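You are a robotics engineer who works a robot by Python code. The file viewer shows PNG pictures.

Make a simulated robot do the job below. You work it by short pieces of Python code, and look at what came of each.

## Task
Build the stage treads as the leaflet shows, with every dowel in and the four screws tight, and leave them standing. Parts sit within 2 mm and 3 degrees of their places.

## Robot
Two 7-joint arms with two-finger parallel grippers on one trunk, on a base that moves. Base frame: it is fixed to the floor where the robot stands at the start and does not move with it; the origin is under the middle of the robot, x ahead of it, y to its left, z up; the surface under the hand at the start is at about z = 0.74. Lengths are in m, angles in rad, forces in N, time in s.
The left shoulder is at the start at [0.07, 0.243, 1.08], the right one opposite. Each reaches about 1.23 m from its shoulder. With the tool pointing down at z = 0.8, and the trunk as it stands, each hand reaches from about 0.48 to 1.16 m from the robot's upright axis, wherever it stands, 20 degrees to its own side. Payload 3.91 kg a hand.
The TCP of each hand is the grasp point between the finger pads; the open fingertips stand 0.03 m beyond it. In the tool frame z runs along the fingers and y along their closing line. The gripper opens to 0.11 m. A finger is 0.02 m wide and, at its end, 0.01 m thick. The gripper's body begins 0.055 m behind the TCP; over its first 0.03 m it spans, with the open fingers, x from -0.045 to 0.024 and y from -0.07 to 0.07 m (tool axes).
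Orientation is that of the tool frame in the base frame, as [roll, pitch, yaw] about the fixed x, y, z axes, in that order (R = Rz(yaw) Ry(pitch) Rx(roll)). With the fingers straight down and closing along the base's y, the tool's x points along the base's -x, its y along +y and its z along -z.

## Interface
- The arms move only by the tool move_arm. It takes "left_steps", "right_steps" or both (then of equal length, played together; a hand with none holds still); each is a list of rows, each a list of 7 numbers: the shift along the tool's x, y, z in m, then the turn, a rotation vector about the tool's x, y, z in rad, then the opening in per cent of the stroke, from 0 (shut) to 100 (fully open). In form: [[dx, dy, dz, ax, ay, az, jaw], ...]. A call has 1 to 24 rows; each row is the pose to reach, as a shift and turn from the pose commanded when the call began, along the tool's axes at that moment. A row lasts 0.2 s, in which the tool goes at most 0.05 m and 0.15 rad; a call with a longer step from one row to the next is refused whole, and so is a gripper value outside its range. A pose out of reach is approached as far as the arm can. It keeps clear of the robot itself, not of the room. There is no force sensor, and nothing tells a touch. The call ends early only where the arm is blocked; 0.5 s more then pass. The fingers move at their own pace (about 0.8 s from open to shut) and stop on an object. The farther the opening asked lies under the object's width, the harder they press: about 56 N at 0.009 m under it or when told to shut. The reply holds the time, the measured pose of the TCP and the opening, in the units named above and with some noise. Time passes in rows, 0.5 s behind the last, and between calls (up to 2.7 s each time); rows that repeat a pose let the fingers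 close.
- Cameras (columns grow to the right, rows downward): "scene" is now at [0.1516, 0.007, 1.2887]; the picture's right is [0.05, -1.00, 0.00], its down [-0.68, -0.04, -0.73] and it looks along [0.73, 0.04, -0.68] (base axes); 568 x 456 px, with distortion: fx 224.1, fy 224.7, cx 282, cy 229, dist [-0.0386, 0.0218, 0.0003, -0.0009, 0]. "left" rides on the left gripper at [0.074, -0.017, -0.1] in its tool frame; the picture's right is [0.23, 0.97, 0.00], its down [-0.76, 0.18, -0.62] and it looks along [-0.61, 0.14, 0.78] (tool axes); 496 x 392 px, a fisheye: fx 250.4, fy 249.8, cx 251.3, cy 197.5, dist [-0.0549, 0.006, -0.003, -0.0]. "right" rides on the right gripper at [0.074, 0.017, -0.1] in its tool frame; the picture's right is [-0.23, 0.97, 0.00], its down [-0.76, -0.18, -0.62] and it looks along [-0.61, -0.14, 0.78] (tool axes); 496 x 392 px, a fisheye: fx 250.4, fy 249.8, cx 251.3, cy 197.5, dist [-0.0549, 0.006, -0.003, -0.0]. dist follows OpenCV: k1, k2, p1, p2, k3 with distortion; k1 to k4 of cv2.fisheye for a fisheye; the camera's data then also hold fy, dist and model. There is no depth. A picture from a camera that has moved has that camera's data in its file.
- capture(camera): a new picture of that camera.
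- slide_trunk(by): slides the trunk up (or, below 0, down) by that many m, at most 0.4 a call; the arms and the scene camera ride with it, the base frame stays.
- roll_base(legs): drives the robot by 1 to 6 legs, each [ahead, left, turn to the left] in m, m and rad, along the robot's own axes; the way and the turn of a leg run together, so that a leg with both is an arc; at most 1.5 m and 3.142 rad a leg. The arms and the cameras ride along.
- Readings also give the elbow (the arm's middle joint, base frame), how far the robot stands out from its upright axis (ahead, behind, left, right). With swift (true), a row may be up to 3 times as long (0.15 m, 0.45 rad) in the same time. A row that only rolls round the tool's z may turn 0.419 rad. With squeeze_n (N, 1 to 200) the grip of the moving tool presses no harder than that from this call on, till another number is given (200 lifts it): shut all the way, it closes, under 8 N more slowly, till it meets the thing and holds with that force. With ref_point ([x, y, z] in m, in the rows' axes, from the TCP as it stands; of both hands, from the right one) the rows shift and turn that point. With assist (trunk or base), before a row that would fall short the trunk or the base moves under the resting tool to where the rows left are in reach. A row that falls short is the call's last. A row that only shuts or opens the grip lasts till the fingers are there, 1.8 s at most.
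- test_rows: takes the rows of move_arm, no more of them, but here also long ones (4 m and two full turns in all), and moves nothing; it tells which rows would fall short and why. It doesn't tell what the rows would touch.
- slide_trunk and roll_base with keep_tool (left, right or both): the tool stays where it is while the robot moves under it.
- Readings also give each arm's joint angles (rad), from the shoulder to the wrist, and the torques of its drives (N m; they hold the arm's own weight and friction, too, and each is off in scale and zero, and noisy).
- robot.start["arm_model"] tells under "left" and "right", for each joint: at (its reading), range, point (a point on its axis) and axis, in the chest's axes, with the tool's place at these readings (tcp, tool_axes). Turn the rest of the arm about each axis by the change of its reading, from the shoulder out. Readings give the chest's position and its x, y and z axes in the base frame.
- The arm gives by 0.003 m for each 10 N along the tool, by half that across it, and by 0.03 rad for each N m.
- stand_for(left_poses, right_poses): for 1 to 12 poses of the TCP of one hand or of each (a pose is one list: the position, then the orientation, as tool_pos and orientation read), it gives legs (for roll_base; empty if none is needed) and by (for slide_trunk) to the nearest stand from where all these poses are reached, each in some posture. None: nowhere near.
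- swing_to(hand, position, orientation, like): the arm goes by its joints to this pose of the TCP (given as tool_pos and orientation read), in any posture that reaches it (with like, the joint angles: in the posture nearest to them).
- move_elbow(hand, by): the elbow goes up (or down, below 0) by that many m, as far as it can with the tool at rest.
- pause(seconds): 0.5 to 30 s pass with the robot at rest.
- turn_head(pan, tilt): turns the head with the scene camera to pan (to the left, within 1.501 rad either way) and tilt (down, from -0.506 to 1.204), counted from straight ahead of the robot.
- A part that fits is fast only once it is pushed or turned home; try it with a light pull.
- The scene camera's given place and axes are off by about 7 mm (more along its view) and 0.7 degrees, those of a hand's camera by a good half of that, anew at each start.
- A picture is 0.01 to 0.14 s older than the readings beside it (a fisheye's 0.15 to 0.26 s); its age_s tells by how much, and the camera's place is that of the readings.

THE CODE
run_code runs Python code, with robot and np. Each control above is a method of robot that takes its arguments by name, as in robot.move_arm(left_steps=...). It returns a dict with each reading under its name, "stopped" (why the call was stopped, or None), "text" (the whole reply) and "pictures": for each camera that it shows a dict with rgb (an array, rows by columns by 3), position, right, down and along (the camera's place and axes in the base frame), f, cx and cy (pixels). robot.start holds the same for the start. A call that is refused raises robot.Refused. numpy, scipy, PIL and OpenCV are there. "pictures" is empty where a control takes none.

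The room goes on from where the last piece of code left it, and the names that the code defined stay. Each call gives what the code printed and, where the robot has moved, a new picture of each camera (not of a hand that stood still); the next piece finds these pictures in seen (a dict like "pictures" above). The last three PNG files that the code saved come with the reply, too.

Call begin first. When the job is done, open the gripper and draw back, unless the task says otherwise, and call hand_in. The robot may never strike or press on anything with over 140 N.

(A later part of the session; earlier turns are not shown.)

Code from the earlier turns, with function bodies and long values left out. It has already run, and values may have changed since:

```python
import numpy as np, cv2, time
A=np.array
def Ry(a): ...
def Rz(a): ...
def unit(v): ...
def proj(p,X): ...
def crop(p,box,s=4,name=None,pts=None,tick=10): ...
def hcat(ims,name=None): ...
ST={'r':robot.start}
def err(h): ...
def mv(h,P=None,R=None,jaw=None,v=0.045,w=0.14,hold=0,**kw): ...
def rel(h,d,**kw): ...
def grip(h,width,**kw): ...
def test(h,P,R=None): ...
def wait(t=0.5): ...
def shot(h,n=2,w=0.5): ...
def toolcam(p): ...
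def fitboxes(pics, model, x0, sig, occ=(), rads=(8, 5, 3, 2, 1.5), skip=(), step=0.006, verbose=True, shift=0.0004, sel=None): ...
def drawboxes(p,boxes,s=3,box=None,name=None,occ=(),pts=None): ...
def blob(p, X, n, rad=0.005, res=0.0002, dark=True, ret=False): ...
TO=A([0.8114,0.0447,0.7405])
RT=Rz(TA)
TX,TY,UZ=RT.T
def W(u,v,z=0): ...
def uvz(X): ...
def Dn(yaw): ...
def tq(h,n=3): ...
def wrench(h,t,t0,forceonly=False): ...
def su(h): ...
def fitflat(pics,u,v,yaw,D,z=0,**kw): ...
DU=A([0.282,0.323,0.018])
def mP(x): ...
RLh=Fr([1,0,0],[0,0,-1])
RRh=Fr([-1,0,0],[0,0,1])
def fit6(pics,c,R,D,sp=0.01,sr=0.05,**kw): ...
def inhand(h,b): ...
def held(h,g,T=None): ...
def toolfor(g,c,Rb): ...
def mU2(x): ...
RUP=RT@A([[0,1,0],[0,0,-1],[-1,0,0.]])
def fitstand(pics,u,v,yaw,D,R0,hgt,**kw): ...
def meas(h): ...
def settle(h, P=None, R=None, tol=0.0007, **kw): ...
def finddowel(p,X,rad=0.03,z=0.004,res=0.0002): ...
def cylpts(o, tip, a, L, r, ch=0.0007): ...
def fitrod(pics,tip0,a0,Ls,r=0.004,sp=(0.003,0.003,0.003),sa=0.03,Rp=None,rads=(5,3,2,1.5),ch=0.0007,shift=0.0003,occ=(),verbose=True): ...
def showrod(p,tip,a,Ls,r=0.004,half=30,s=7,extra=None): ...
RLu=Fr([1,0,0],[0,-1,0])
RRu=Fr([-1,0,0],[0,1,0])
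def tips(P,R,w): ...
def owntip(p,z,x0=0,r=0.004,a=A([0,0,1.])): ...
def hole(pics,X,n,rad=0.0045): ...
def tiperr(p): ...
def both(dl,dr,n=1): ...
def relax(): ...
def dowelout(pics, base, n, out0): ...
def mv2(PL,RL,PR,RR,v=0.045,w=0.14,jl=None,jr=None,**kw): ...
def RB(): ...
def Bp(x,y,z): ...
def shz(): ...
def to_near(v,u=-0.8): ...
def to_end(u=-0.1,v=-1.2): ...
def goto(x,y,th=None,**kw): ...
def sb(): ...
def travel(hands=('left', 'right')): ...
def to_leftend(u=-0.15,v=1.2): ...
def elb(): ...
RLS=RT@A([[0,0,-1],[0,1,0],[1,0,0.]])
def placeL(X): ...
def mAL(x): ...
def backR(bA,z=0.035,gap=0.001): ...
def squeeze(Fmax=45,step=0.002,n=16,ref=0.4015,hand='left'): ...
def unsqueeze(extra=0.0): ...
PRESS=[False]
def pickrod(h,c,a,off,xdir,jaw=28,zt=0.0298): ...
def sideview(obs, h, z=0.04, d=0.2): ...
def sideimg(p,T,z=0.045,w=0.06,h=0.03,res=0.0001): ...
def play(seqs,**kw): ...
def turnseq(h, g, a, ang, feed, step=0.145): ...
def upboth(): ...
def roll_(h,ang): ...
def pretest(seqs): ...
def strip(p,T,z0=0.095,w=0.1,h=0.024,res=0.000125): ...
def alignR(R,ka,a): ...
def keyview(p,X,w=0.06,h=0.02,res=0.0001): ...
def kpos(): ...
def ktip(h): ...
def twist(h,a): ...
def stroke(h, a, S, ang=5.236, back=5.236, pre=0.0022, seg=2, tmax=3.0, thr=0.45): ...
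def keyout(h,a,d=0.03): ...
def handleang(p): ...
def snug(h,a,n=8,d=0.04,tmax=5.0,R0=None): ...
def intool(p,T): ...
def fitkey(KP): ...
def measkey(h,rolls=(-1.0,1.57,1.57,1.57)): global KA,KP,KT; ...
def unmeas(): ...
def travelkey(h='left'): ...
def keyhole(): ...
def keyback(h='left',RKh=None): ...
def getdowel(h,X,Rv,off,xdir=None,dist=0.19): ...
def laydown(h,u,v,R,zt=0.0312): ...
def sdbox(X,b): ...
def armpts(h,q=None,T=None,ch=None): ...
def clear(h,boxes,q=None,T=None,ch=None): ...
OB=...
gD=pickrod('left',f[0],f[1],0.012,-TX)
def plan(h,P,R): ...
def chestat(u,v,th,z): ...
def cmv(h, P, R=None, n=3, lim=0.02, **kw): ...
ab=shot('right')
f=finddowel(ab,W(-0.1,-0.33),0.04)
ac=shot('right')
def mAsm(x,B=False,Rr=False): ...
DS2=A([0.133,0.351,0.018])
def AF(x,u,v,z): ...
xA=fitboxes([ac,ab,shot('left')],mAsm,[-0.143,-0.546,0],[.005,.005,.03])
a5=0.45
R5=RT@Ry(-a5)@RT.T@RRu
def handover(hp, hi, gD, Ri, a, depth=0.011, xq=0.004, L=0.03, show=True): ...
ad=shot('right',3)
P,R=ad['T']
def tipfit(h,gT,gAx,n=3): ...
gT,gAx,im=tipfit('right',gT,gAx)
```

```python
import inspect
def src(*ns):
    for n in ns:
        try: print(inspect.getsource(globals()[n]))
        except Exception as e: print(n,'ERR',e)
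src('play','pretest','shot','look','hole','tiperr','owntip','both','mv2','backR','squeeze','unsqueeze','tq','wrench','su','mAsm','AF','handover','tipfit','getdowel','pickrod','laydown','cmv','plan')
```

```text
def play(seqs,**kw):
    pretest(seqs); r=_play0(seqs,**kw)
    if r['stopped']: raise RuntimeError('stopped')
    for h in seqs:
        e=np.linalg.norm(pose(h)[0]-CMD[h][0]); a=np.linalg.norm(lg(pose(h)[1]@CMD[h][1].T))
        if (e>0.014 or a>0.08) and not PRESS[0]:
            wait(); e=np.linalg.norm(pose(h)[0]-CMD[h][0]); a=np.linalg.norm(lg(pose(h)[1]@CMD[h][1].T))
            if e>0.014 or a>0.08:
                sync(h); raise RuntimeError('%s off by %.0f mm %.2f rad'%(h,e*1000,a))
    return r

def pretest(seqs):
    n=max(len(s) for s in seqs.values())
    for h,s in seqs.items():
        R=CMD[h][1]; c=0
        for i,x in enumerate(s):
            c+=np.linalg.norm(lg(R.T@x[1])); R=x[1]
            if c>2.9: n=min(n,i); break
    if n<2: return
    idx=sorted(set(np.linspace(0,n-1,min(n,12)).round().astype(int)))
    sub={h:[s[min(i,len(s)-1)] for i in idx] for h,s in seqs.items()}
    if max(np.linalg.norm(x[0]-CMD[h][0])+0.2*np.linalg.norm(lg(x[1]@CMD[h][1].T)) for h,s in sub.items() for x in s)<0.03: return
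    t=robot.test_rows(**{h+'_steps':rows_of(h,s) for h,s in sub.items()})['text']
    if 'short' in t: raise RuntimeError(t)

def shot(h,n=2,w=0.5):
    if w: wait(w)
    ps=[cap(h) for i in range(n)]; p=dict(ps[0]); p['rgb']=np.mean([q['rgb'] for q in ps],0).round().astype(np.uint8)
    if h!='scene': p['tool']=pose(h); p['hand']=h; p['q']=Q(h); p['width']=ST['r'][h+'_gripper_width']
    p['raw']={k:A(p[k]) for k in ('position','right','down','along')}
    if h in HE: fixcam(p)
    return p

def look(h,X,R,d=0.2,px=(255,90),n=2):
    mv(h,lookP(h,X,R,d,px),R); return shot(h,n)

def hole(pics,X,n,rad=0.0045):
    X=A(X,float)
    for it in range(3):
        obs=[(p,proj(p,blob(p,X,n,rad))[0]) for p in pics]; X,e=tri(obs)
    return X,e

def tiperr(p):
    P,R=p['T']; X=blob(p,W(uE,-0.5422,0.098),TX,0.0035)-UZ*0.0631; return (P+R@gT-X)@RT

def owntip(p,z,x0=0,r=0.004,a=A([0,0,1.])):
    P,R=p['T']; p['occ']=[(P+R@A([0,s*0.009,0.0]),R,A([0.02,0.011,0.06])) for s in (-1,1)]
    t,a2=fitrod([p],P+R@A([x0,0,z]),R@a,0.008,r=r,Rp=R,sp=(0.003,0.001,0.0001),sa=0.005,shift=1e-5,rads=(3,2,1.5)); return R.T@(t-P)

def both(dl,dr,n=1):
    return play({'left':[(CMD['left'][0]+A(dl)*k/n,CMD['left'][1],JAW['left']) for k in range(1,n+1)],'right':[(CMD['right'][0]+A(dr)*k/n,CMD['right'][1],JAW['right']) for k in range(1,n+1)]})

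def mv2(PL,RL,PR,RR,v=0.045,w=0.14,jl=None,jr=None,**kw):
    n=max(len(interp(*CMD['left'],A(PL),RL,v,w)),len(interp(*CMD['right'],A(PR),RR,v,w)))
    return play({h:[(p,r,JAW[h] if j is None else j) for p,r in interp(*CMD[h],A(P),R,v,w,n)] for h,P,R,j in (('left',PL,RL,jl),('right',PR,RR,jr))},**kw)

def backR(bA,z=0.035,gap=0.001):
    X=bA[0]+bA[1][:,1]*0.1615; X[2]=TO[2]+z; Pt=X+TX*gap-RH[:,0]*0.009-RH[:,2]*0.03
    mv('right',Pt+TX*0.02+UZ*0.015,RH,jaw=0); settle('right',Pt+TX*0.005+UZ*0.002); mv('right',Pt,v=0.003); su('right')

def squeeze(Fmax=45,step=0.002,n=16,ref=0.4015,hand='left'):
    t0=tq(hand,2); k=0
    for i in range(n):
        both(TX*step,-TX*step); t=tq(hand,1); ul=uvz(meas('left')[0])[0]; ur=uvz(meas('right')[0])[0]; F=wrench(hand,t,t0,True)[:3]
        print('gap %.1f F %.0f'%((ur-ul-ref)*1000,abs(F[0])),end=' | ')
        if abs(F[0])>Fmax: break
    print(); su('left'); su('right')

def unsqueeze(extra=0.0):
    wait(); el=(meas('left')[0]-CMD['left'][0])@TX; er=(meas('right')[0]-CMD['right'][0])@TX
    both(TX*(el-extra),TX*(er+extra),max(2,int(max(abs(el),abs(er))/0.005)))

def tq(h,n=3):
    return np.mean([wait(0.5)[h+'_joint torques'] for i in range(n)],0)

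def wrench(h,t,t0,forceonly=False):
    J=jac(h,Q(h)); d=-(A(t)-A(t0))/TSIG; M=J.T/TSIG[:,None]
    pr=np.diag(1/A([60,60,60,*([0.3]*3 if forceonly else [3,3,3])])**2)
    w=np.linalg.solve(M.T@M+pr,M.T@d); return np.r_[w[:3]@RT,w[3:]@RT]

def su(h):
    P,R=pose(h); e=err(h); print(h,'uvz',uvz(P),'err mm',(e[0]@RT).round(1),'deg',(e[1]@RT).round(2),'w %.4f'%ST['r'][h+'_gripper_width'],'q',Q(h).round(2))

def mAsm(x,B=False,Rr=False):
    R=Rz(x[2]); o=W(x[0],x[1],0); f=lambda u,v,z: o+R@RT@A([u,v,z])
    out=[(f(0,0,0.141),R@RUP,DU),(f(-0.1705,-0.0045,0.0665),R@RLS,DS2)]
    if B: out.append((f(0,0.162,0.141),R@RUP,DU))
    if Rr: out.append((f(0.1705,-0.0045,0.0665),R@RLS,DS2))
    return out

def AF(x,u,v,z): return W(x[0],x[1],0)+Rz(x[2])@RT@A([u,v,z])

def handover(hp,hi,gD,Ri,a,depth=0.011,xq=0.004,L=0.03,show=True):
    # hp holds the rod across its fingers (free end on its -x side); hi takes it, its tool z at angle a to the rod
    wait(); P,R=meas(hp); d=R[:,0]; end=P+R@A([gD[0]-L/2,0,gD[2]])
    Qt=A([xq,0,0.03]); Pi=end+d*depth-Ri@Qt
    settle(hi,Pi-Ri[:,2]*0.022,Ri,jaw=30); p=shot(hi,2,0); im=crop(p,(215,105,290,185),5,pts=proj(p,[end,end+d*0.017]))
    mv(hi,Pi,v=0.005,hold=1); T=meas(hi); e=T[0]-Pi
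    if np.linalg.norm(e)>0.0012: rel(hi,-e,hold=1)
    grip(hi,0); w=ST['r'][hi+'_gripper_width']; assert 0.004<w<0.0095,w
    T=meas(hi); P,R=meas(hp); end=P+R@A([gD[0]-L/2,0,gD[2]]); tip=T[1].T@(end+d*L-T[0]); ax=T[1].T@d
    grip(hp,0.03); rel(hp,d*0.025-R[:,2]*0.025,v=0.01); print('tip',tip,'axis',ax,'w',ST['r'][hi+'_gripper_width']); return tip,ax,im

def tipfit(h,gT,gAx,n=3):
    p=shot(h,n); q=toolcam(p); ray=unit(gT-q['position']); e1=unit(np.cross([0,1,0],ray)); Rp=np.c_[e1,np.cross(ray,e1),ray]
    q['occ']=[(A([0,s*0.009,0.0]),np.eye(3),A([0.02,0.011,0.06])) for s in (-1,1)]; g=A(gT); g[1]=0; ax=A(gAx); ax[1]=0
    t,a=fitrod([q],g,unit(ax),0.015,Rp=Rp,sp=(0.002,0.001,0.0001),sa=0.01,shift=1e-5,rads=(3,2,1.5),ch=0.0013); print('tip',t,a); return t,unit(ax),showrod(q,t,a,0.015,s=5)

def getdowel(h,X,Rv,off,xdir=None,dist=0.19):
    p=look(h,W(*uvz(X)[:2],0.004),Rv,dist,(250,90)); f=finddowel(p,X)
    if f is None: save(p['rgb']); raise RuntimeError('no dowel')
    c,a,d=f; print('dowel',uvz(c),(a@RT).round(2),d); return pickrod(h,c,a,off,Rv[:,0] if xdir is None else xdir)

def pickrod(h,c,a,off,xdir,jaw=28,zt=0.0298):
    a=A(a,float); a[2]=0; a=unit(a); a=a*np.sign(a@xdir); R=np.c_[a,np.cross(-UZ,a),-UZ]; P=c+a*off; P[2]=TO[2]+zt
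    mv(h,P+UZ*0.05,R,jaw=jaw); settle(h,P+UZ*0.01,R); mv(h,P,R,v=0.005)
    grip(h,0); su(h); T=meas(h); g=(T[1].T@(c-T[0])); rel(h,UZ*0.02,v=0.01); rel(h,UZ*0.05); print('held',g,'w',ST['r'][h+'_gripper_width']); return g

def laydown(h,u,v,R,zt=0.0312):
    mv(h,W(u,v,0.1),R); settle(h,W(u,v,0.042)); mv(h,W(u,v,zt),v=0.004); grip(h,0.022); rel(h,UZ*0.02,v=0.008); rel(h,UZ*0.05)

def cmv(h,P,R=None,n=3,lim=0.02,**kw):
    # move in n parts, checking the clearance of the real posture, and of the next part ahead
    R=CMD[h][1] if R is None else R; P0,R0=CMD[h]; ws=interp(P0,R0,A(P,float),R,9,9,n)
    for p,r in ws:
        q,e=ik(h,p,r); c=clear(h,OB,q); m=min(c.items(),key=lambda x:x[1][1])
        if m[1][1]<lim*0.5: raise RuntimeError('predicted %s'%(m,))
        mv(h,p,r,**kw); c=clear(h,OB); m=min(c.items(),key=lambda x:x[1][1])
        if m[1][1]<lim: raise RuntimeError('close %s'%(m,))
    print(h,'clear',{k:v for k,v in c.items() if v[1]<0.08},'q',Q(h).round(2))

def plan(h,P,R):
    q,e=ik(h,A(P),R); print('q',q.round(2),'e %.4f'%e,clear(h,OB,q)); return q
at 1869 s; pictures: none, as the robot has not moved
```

```python
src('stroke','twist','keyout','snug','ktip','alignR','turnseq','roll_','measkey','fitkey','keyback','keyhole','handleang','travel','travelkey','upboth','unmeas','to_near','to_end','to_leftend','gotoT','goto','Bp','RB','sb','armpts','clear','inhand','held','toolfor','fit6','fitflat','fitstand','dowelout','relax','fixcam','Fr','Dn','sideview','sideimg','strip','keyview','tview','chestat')
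print({k:(uvz(v[0]).round(3),v[2]) for k,v in OB.items()})
for n in 'RLh RRh RLu RRu RUP RLS RH RH2 R5 Rv'.split(): print(n,(RT.T@globals()[n]).round(2).T.tolist())
```

```text
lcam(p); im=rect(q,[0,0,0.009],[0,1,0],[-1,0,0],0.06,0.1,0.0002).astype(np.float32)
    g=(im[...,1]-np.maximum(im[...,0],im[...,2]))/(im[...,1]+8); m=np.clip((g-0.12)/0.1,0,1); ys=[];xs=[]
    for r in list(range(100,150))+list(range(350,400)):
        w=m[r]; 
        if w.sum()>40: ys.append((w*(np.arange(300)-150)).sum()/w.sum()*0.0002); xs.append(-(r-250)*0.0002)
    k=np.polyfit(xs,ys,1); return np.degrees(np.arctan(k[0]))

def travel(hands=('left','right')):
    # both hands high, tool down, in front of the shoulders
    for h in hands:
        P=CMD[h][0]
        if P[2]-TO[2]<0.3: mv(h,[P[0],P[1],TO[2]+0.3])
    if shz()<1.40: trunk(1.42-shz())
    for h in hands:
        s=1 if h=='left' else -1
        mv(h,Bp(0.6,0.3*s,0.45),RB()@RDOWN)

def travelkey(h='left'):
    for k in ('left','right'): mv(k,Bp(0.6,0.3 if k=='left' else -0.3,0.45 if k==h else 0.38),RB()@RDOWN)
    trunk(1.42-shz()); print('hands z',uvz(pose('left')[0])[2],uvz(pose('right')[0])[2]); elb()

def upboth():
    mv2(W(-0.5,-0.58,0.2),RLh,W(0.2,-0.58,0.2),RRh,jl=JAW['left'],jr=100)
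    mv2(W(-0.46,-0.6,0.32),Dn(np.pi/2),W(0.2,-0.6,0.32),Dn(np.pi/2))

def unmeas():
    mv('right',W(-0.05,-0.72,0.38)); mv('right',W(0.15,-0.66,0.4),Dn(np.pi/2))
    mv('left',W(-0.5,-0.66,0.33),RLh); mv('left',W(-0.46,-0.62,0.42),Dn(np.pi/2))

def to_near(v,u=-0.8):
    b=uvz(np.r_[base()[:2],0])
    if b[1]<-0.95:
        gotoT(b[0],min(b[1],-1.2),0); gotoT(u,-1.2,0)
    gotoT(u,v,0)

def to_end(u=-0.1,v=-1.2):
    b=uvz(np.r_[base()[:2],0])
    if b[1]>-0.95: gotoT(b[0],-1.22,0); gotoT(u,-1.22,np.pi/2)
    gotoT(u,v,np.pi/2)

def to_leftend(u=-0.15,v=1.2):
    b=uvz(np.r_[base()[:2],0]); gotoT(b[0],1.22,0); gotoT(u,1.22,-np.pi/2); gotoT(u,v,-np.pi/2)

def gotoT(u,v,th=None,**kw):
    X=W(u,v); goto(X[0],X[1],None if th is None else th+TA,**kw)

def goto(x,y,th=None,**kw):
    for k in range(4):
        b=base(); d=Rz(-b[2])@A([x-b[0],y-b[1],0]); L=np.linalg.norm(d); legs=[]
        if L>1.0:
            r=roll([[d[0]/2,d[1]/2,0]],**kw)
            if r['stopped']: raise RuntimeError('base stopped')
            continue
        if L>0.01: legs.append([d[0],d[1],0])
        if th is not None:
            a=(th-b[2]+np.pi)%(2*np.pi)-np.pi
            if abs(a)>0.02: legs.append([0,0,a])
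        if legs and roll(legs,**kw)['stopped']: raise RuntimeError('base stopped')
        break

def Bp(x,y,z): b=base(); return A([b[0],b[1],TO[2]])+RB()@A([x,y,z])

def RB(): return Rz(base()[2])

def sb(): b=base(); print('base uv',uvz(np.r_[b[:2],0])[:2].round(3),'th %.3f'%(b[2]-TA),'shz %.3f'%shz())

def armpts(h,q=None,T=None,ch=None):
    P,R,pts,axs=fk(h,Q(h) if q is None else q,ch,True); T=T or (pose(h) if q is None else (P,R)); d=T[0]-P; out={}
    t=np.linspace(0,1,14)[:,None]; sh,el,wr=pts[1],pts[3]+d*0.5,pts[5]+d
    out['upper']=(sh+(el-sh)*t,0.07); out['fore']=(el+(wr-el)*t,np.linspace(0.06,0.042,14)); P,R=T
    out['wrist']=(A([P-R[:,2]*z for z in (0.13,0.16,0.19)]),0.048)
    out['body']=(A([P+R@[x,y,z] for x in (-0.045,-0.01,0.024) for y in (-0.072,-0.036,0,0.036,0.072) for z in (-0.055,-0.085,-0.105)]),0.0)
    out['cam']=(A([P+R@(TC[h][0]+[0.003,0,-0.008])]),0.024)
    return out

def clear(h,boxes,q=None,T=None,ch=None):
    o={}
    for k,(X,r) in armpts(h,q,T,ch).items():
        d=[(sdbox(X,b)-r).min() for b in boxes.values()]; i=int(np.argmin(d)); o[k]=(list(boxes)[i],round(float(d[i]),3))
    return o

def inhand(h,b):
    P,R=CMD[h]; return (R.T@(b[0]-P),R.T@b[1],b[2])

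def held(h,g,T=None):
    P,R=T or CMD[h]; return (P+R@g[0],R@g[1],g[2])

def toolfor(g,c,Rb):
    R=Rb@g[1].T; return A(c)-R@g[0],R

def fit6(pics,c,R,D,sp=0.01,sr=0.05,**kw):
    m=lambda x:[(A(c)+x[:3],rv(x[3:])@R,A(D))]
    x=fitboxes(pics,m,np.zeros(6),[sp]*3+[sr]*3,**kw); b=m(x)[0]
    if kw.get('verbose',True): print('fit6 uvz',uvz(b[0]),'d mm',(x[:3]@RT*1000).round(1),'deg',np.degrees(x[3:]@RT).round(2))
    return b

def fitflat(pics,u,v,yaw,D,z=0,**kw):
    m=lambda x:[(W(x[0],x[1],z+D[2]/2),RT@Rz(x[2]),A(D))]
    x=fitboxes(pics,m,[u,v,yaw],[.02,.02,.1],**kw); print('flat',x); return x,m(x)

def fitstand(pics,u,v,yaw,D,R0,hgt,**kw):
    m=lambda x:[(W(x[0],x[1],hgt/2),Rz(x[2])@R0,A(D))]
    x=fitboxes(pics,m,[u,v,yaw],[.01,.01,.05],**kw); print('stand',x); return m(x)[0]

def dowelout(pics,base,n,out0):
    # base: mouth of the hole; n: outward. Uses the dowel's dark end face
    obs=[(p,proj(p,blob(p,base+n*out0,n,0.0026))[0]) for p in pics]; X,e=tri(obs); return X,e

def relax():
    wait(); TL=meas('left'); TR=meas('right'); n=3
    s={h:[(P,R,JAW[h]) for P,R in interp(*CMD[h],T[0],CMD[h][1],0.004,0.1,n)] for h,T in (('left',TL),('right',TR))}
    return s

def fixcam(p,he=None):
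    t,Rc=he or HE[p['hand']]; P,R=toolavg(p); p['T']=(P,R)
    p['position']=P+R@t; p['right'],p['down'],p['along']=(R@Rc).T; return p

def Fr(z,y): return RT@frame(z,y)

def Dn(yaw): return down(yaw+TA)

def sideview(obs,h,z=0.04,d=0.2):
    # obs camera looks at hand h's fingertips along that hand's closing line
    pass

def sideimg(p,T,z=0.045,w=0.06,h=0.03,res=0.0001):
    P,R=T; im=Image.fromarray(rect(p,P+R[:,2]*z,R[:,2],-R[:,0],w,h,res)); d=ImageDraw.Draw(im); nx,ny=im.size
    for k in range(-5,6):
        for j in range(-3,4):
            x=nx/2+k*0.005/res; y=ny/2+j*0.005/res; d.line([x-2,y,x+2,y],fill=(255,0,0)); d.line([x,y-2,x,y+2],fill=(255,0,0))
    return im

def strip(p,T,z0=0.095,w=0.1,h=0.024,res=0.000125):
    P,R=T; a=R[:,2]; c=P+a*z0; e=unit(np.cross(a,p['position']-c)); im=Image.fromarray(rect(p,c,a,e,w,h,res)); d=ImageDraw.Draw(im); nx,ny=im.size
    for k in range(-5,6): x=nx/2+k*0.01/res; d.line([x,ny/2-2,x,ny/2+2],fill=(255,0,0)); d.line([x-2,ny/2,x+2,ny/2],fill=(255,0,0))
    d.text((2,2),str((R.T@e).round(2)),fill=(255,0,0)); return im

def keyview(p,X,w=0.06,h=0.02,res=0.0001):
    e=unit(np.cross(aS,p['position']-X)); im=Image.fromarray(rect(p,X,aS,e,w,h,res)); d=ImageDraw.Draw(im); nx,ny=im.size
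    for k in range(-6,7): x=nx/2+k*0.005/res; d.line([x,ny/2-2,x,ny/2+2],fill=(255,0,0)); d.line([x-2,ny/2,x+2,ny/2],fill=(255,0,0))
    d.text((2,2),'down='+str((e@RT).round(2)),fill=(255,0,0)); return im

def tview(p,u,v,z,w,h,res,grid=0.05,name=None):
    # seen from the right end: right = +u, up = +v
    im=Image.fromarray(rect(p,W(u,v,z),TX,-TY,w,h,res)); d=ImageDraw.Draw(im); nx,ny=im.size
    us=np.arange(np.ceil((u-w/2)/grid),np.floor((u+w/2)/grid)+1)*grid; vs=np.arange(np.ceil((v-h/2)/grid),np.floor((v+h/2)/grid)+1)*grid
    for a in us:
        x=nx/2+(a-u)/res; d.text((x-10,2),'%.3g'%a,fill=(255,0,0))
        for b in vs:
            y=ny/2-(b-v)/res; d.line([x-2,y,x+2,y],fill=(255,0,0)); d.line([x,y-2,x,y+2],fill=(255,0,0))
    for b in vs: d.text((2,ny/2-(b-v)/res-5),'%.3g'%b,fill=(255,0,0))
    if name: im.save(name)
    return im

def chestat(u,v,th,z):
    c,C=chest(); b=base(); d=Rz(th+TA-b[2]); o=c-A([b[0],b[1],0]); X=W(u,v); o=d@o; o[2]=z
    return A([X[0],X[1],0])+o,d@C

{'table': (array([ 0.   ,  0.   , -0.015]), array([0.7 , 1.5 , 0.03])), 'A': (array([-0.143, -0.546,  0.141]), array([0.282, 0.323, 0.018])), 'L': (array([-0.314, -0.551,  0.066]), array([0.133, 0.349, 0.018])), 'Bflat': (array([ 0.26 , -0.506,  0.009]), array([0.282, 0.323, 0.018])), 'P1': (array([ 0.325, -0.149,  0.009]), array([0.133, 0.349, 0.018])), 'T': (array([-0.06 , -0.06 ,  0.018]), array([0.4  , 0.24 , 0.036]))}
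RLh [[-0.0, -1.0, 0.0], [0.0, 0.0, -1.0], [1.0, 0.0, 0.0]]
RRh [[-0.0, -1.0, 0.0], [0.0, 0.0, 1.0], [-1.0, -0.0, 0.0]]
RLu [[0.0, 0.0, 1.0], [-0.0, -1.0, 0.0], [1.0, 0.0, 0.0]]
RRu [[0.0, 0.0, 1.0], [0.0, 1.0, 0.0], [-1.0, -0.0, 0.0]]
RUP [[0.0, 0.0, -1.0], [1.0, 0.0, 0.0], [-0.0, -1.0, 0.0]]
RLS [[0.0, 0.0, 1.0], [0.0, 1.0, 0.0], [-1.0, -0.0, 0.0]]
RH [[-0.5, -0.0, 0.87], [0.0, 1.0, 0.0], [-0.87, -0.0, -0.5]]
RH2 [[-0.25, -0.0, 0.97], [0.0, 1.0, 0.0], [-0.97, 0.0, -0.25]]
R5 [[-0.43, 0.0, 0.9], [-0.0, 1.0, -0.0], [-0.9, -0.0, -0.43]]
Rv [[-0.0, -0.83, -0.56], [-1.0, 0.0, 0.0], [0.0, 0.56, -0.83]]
at 1869 s; pictures: none, as the robot has not moved
```

```python
su('left'); su('right'); sb()
cmv('right',W(0.1,-0.385,0.2),R5); cmv('right',W(-0.08,-0.385,0.14)); cmv('right',W(-0.2,-0.385,0.08))
p5a=shot('right'); print(AF(xA,-0.1615,0.162,0.035)@RT-TO@RT)
H5=AF(xA,-0.1615,0.162,0.035)
drawboxes(p5a,mAsm(xA),s=2,name='a.png',pts=A([H5,H5+UZ*0.063]))
```

```text
left uvz [-0.4214 -0.4309  0.1007] err mm [-1.4 -0.9  0.7] deg [-0.06 -0.08  0.11] w 0.0000 q [ 0.76  0.79 -0.97  0.89  2.65 -1.79  1.2 ]
right uvz [ 0.1829 -0.5798  0.1851] err mm [-1.2 -0.4  1.1] deg [ 0.34  0.01 -0.07] w 0.0058 q [ 1.47  1.03 -2.21  2.31  2.3   0.09  1.87]
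base uv [ 0.204 -1.096] th 1.804 shz 1.310
right clear {} q [ 1.35  0.87 -1.85  1.92  2.37 -0.22  1.95]
right clear {'body': ('A', 0.079)} q [ 1.33  0.51 -1.91  1.69  2.41 -0.06  1.98]
right clear {'body': ('table', 0.065)} q [ 1.23  0.29 -1.87  1.44  2.39 -0.07  1.98]
[-0.3039 -0.3833  0.035 ]
at 1879 s; pictures: scene, right, left, a.png
```

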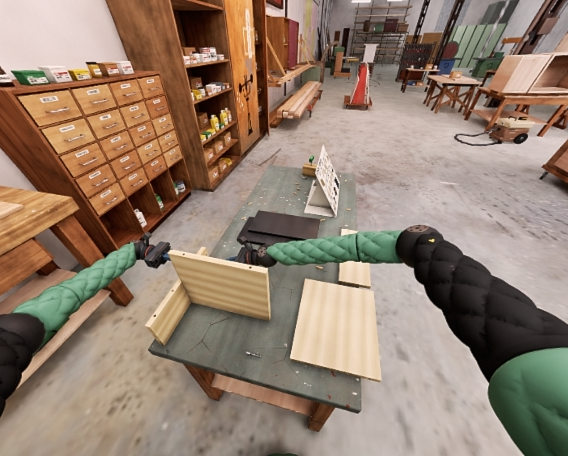

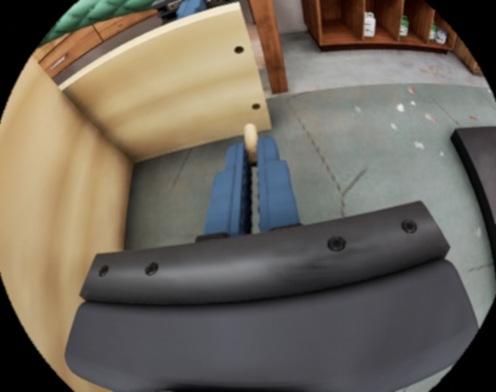

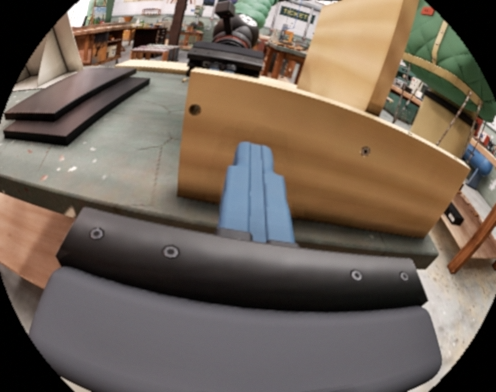

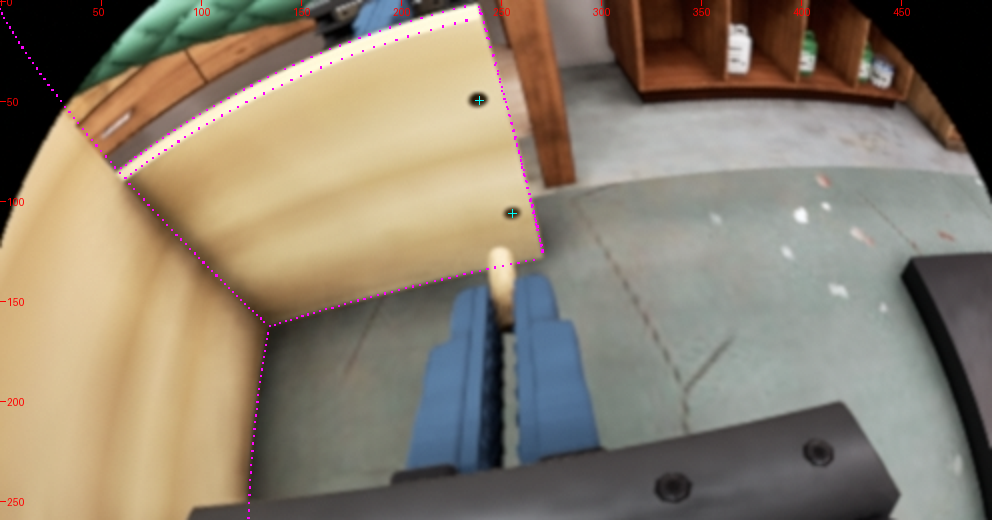

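```python
pics=[p5a]
for d in (A([0.035,0.02,0.015]),A([0.02,-0.0,0.0])):
    settle('right',H5+RT@d-R5@gT,R5); pics.append(shot('right',3))
X,e=hole(pics,H5,TX); print('low',uvz(X),e); X2,e2=hole(pics,H5+UZ*0.063,TX,0.004); print('up',uvz(X2),e2)
for p in pics: print(uvz(blob(p,H5,TX,0.0045)),uvz(blob(p,H5+UZ*0.063,TX,0.004)))
t,ax,im=tipfit('right',gT,gAx)
xA=fitboxes(pics,mAsm,xA,[.005,.005,.02]); print(xA)
hcat([crop(pics[-1],(210,30,300,160),5,pts=proj(pics[-1],[X,X2])),im],'a.png'); su('right')
```

```text
low [-0.3023 -0.3833  0.036 ] [array([0.32, 0.42]), array([ 0.18, -0.13]), array([-0.62, -0.4 ])]
up [-0.3041 -0.3837  0.0981] [array([0.06, 0.39]), array([ 0.4 , -0.25]), array([-0.57, -0.25])]
[-0.3039 -0.3836  0.0351] [-0.3039 -0.3837  0.0986]
[-0.3039 -0.3839  0.0344] [-0.3039 -0.384   0.0981]
[-0.3039 -0.3832  0.034 ] [-0.3039 -0.3834  0.0979]
rod n [30] med 0.13 d mm [-0.18 -0.56  0.  ] dr -0.25 shift [-0. -0. -0.]
tip [ 0.0115 -0.0006  0.0464] [0.4381 0.0024 0.8989]
n 411 med|r| 0.31 inl 0.85 shifts mm [-0.1 -0.  -0.   0.  -0.2 -0.3  0.   0.2 -0.5]
[-0.142  -0.5456 -0.0019]
right uvz [-0.2359 -0.3825  0.044 ] err mm [ 1.   0.1 -0.7] deg [-0.24  0.07  0.1 ] w 0.0058 q [ 1.13  0.21 -1.78  1.3   2.36 -0.14  1.94]
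at 1887 s; pictures: scene, right, left, a.png
```

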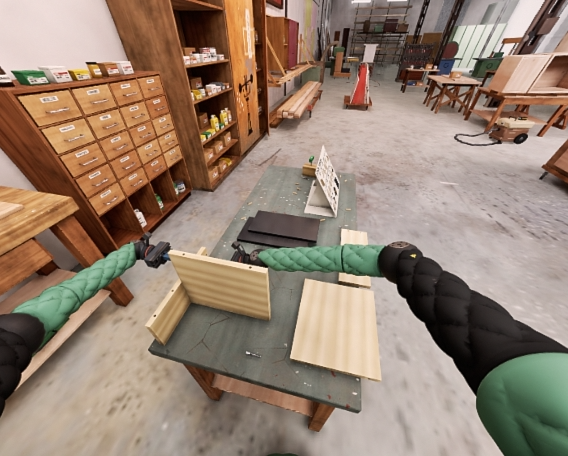

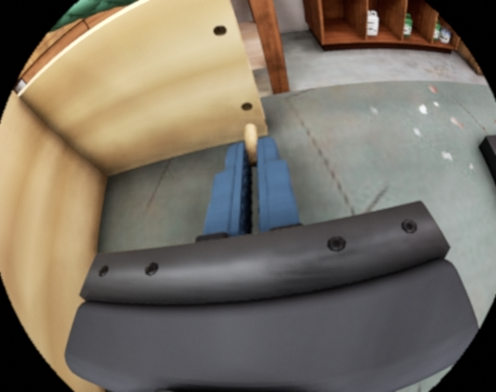

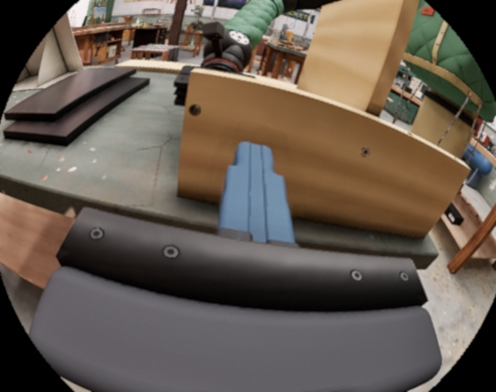

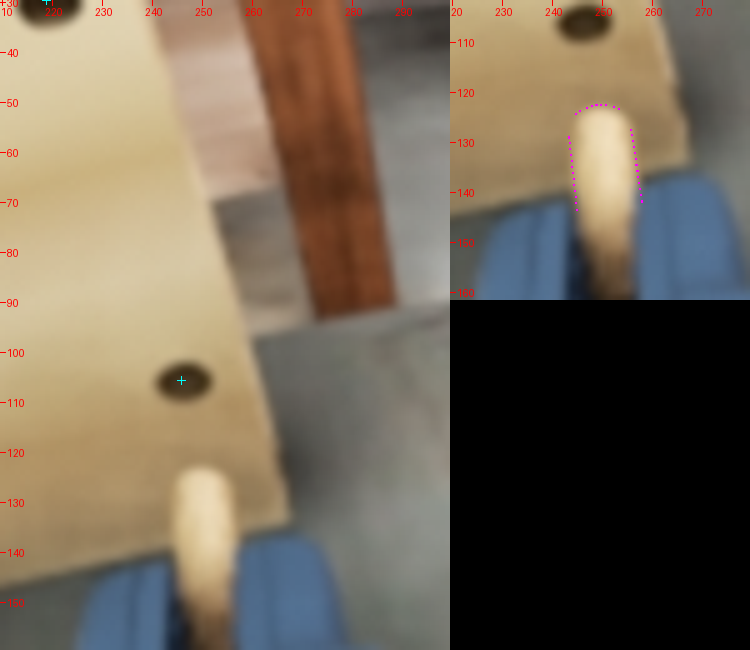

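```python
gT=t; H5=W(-0.3035,-0.3835,0.0345)
mv('left',W(-0.375,-0.39,0.05),RLu); settle('left',W(-0.358,-0.389,0.04)); mv('left',W(-0.3525,-0.389,0.04),v=0.003,hold=1); su('left')
def terr5(p):
    P,R=p['T']; Xu=blob(p,H5+UZ*0.0635,TX,0.004); return (P+R@gT-(Xu-UZ*0.0633))@RT
mv('right',H5+TX*0.005-R5@gT,R5,v=0.005)
for i in range(3):
    p=shot('right',2); e=terr5(p); print((e*1000).round(1))
    if np.hypot(e[1],e[2])<0.0005: break
    rel('right',-RT@A([0,e[1],e[2]])*0.9,hold=1)
crop(p,(215,90,290,150),8,name='a.png'); su('right')
```

```text
left uvz [-0.3513 -0.3866  0.041 ] err mm [1.2 2.4 1. ] deg [-0.05  0.33 -0.01] w 0.0000 q [ 0.77  0.64 -0.97  0.78  2.57 -1.75  1.16]
[ 5.3 -0.1 -0.2]
right uvz [-0.2514 -0.3838  0.0438] err mm [ 0.3 -0.9 -0.5] deg [-0.24  0.07  0.1 ] w 0.0058 q [ 1.13  0.18 -1.78  1.27  2.35 -0.14  1.94]
at 1894 s; pictures: scene, right, left, a.png
```

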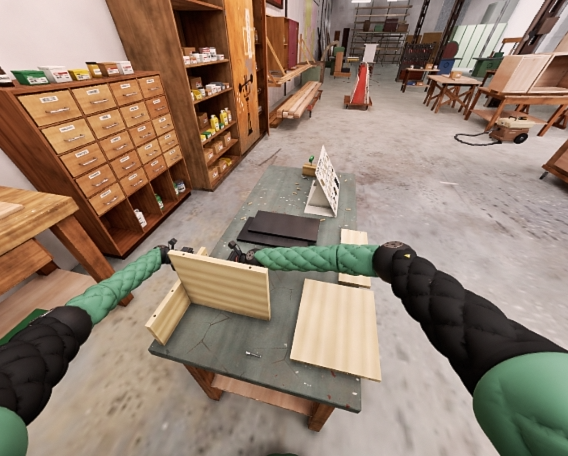

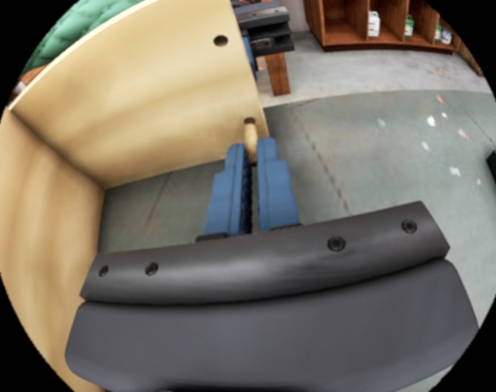

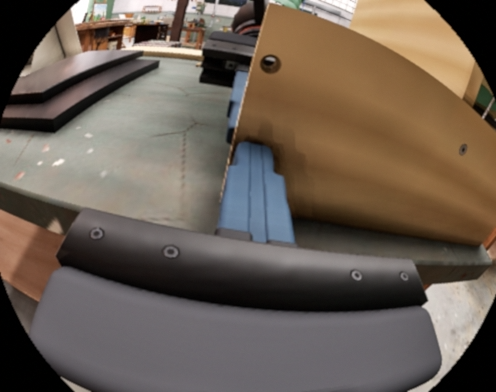

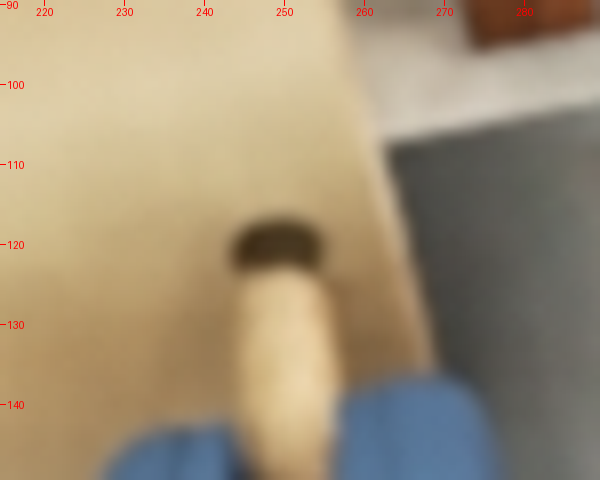

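```python
ims=[]
for i in range(8):
    rel('right',-TX*0.002,hold=1); P,R=meas('right'); d=(P+R@gT-H5)@RT*1000; e=err('right')[0]@RT; el=err('left')[0]@RT
    print('tip',d.round(1),'err',e.round(1),'left',el.round(1))
    if i in (2,4,7): ims.append(crop(shot('right',1,0),(215,90,290,150),5))
    if e[0]>5.0: break
ims.append(crop(shot('right',1),(215,90,290,150),5)); hcat(ims,'a.png')
```

```text
tip [ 2.7 -1.1 -0.4] err [ 0.1 -1.1 -0.4] left [1.1 2.1 0.9]
tip [ 1.3 -1.1 -0.1] err [ 1.5 -1.1 -0.2] left [1.1 2.1 0.9]
tip [-0.8 -0.6 -0.1] err [ 0.6 -0.3 -0.2] left [1.1 2.1 0.9]
tip [-1.2 -0.6 -0.2] err [ 2.2 -0.2 -0.4] left [1.1 2.1 0.9]
tip [-2.4  0.1  0.1] err [ 3.2 -0.6 -0.8] left [1.1 2.1 1. ]
tip [-2.7  0.1  0.6] err [4.  0.6 1.4] left [1.1 2.1 0.9]
tip [-5.4  0.2  0.6] err [ 3.7 -0.7  0.5] left [0.5 2.1 0.6]
tip [-7.4  0.1  0.5] err [3.3 0.8 0.5] left [-0.7  3.2  0.3]
at 1899 s; pictures: scene, right, a.png
```

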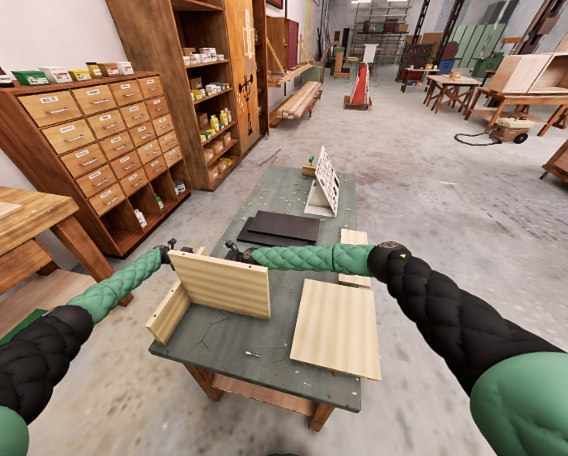

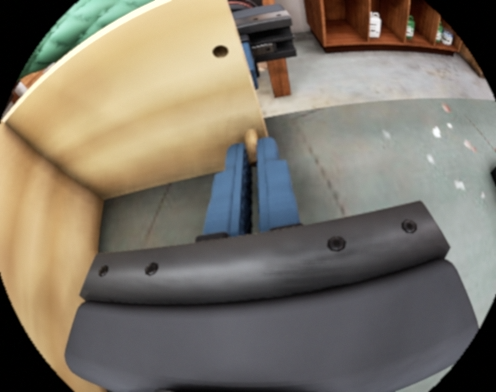

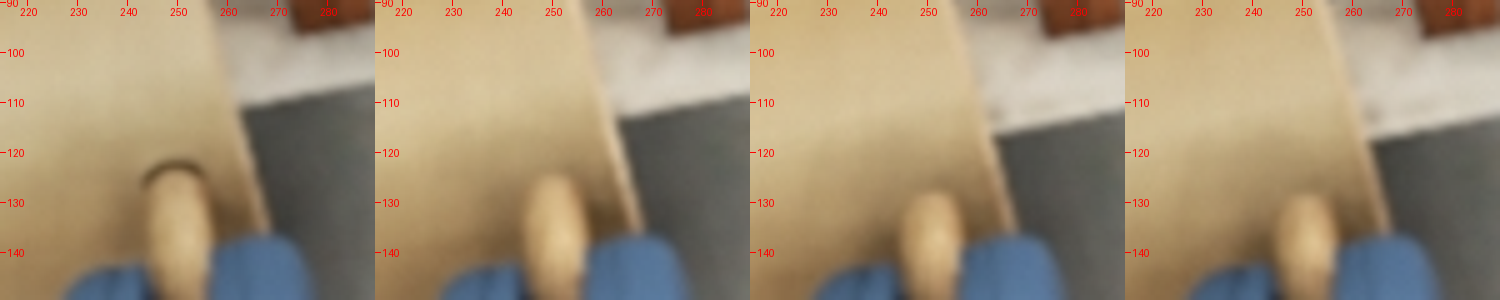

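```python
PRESS[0]=True
for i in range(9):
    both(TX*0.0015,-TX*0.0015); wait(); P,R=meas('right'); PL=meas('left')[0]; d=(P+R@gT-PL)@TX*1000-48; e=err('right')[0]@RT; el=err('left')[0]@RT
    print('depth %.1f'%-d,'err',e.round(1),'left',el.round(1),'w %.4f'%ST['r']['right_gripper_width'])
    if e[0]>11: break
crop(shot('right',1),(215,90,290,150),8,name='a.png'); su('left'); su('right')
```

```text
depth 5.9 err [5.4 0.  0.9] left [-2.2  3.1  0.3] w 0.0058
depth 6.1 err [5.5 0.4 1.5] left [-3.7  3.1  0.3] w 0.0058
depth 8.1 err [6.5 1.  0.4] left [-5.2  3.1  0.3] w 0.0058
depth 7.8 err [ 8.  -0.8  1.2] left [-6.7  3.   0.3] w 0.0058
depth 9.6 err [8.4 0.1 0.5] left [-8.2  3.1  0.3] w 0.0058
depth 9.8 err [9.8 0.1 0.4] left [-9.6  3.   0.3] w 0.0058
depth 13.1 err [8.1 0.5 1.7] left [-10.8   3.1   0.4] w 0.0058
depth 12.9 err [9.6 0.6 1.5] left [-12.3   3.1   0.4] w 0.0058
depth 14.6 err [9.6 1.2 0.8] left [-13.7   3.1   0.4] w 0.0058
left uvz [-0.3527 -0.3859  0.0404] err mm [-13.7   3.1   0.4] deg [-0.17  0.29  0.45] w 0.0000 q [ 0.76  0.65 -0.96  0.78  2.57 -1.74  1.16]
right uvz [-0.2714 -0.3817  0.045 ] err mm [9.7 1.2 0.7] deg [-0.34 -0.1   0.13] w 0.0058 q [ 1.13  0.15 -1.78  1.23  2.35 -0.15  1.96]
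at 1908 s; pictures: scene, right, left, a.png
```

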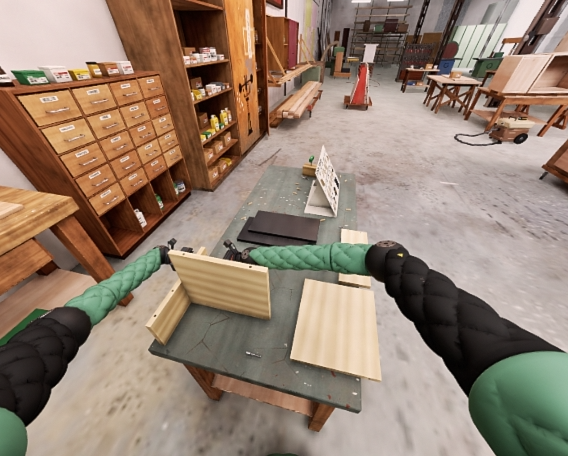

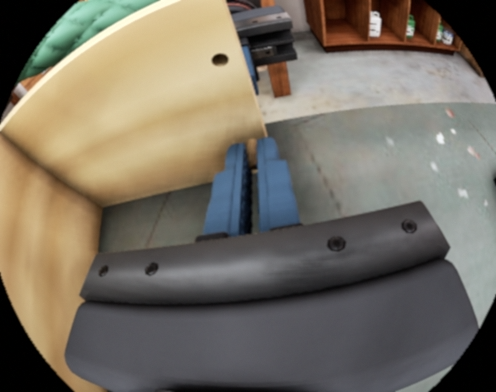

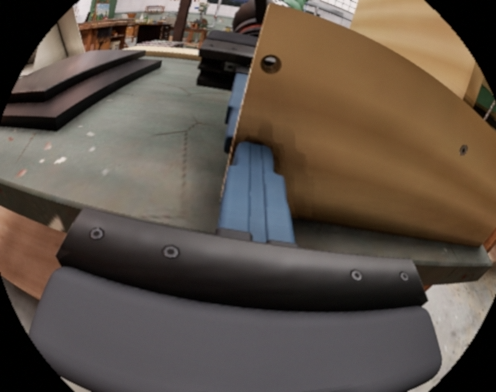

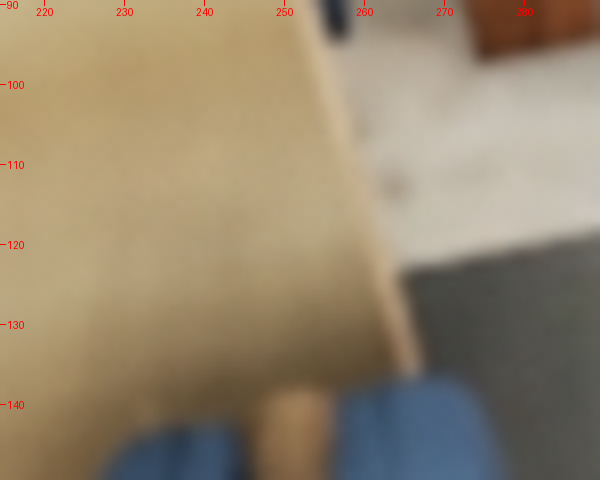

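```python
unsqueeze(); PRESS[0]=False; grip('right',0.025); rel('right',TX*0.03+UZ*0.003,v=0.008)
pics=[shot('right',3)]
mv('right',W(-0.235,-0.345,0.06),Rz(0.35)@R5); pics.append(shot('right',3))
mv('right',W(-0.235,-0.40,0.075),R5); pics.append(shot('right',3))
xA=fitboxes(pics,mAsm,xA,[.005,.005,.02]); print(xA); H5=AF(xA,-0.1615,0.162,0.035)
X,e=dowelout(pics,H5,TX,0.02); print((X-H5)@RT,e)
hcat([crop(p,(proj(p,H5)[0][0]-35,proj(p,H5)[0][1]-25,proj(p,H5)[0][0]+35,proj(p,H5)[0][1]+45),6,pts=proj(p,[H5,H5+TX*0.02])) for p in pics],'a.png')
```

```text
n 401 med|r| 0.37 inl 0.83 shifts mm [-0.1  0.1 -0.4 -0.1 -0.  -0.4  0.3 -0.1 -0.6]
[-0.1407 -0.5443  0.0016]
[ 0.0201 -0.0002  0.0016] [array([-1.47, -1.86]), array([ 0.43, -2.3 ]), array([1.45, 3.91])]
at 1915 s; pictures: scene, right, left, a.png
```

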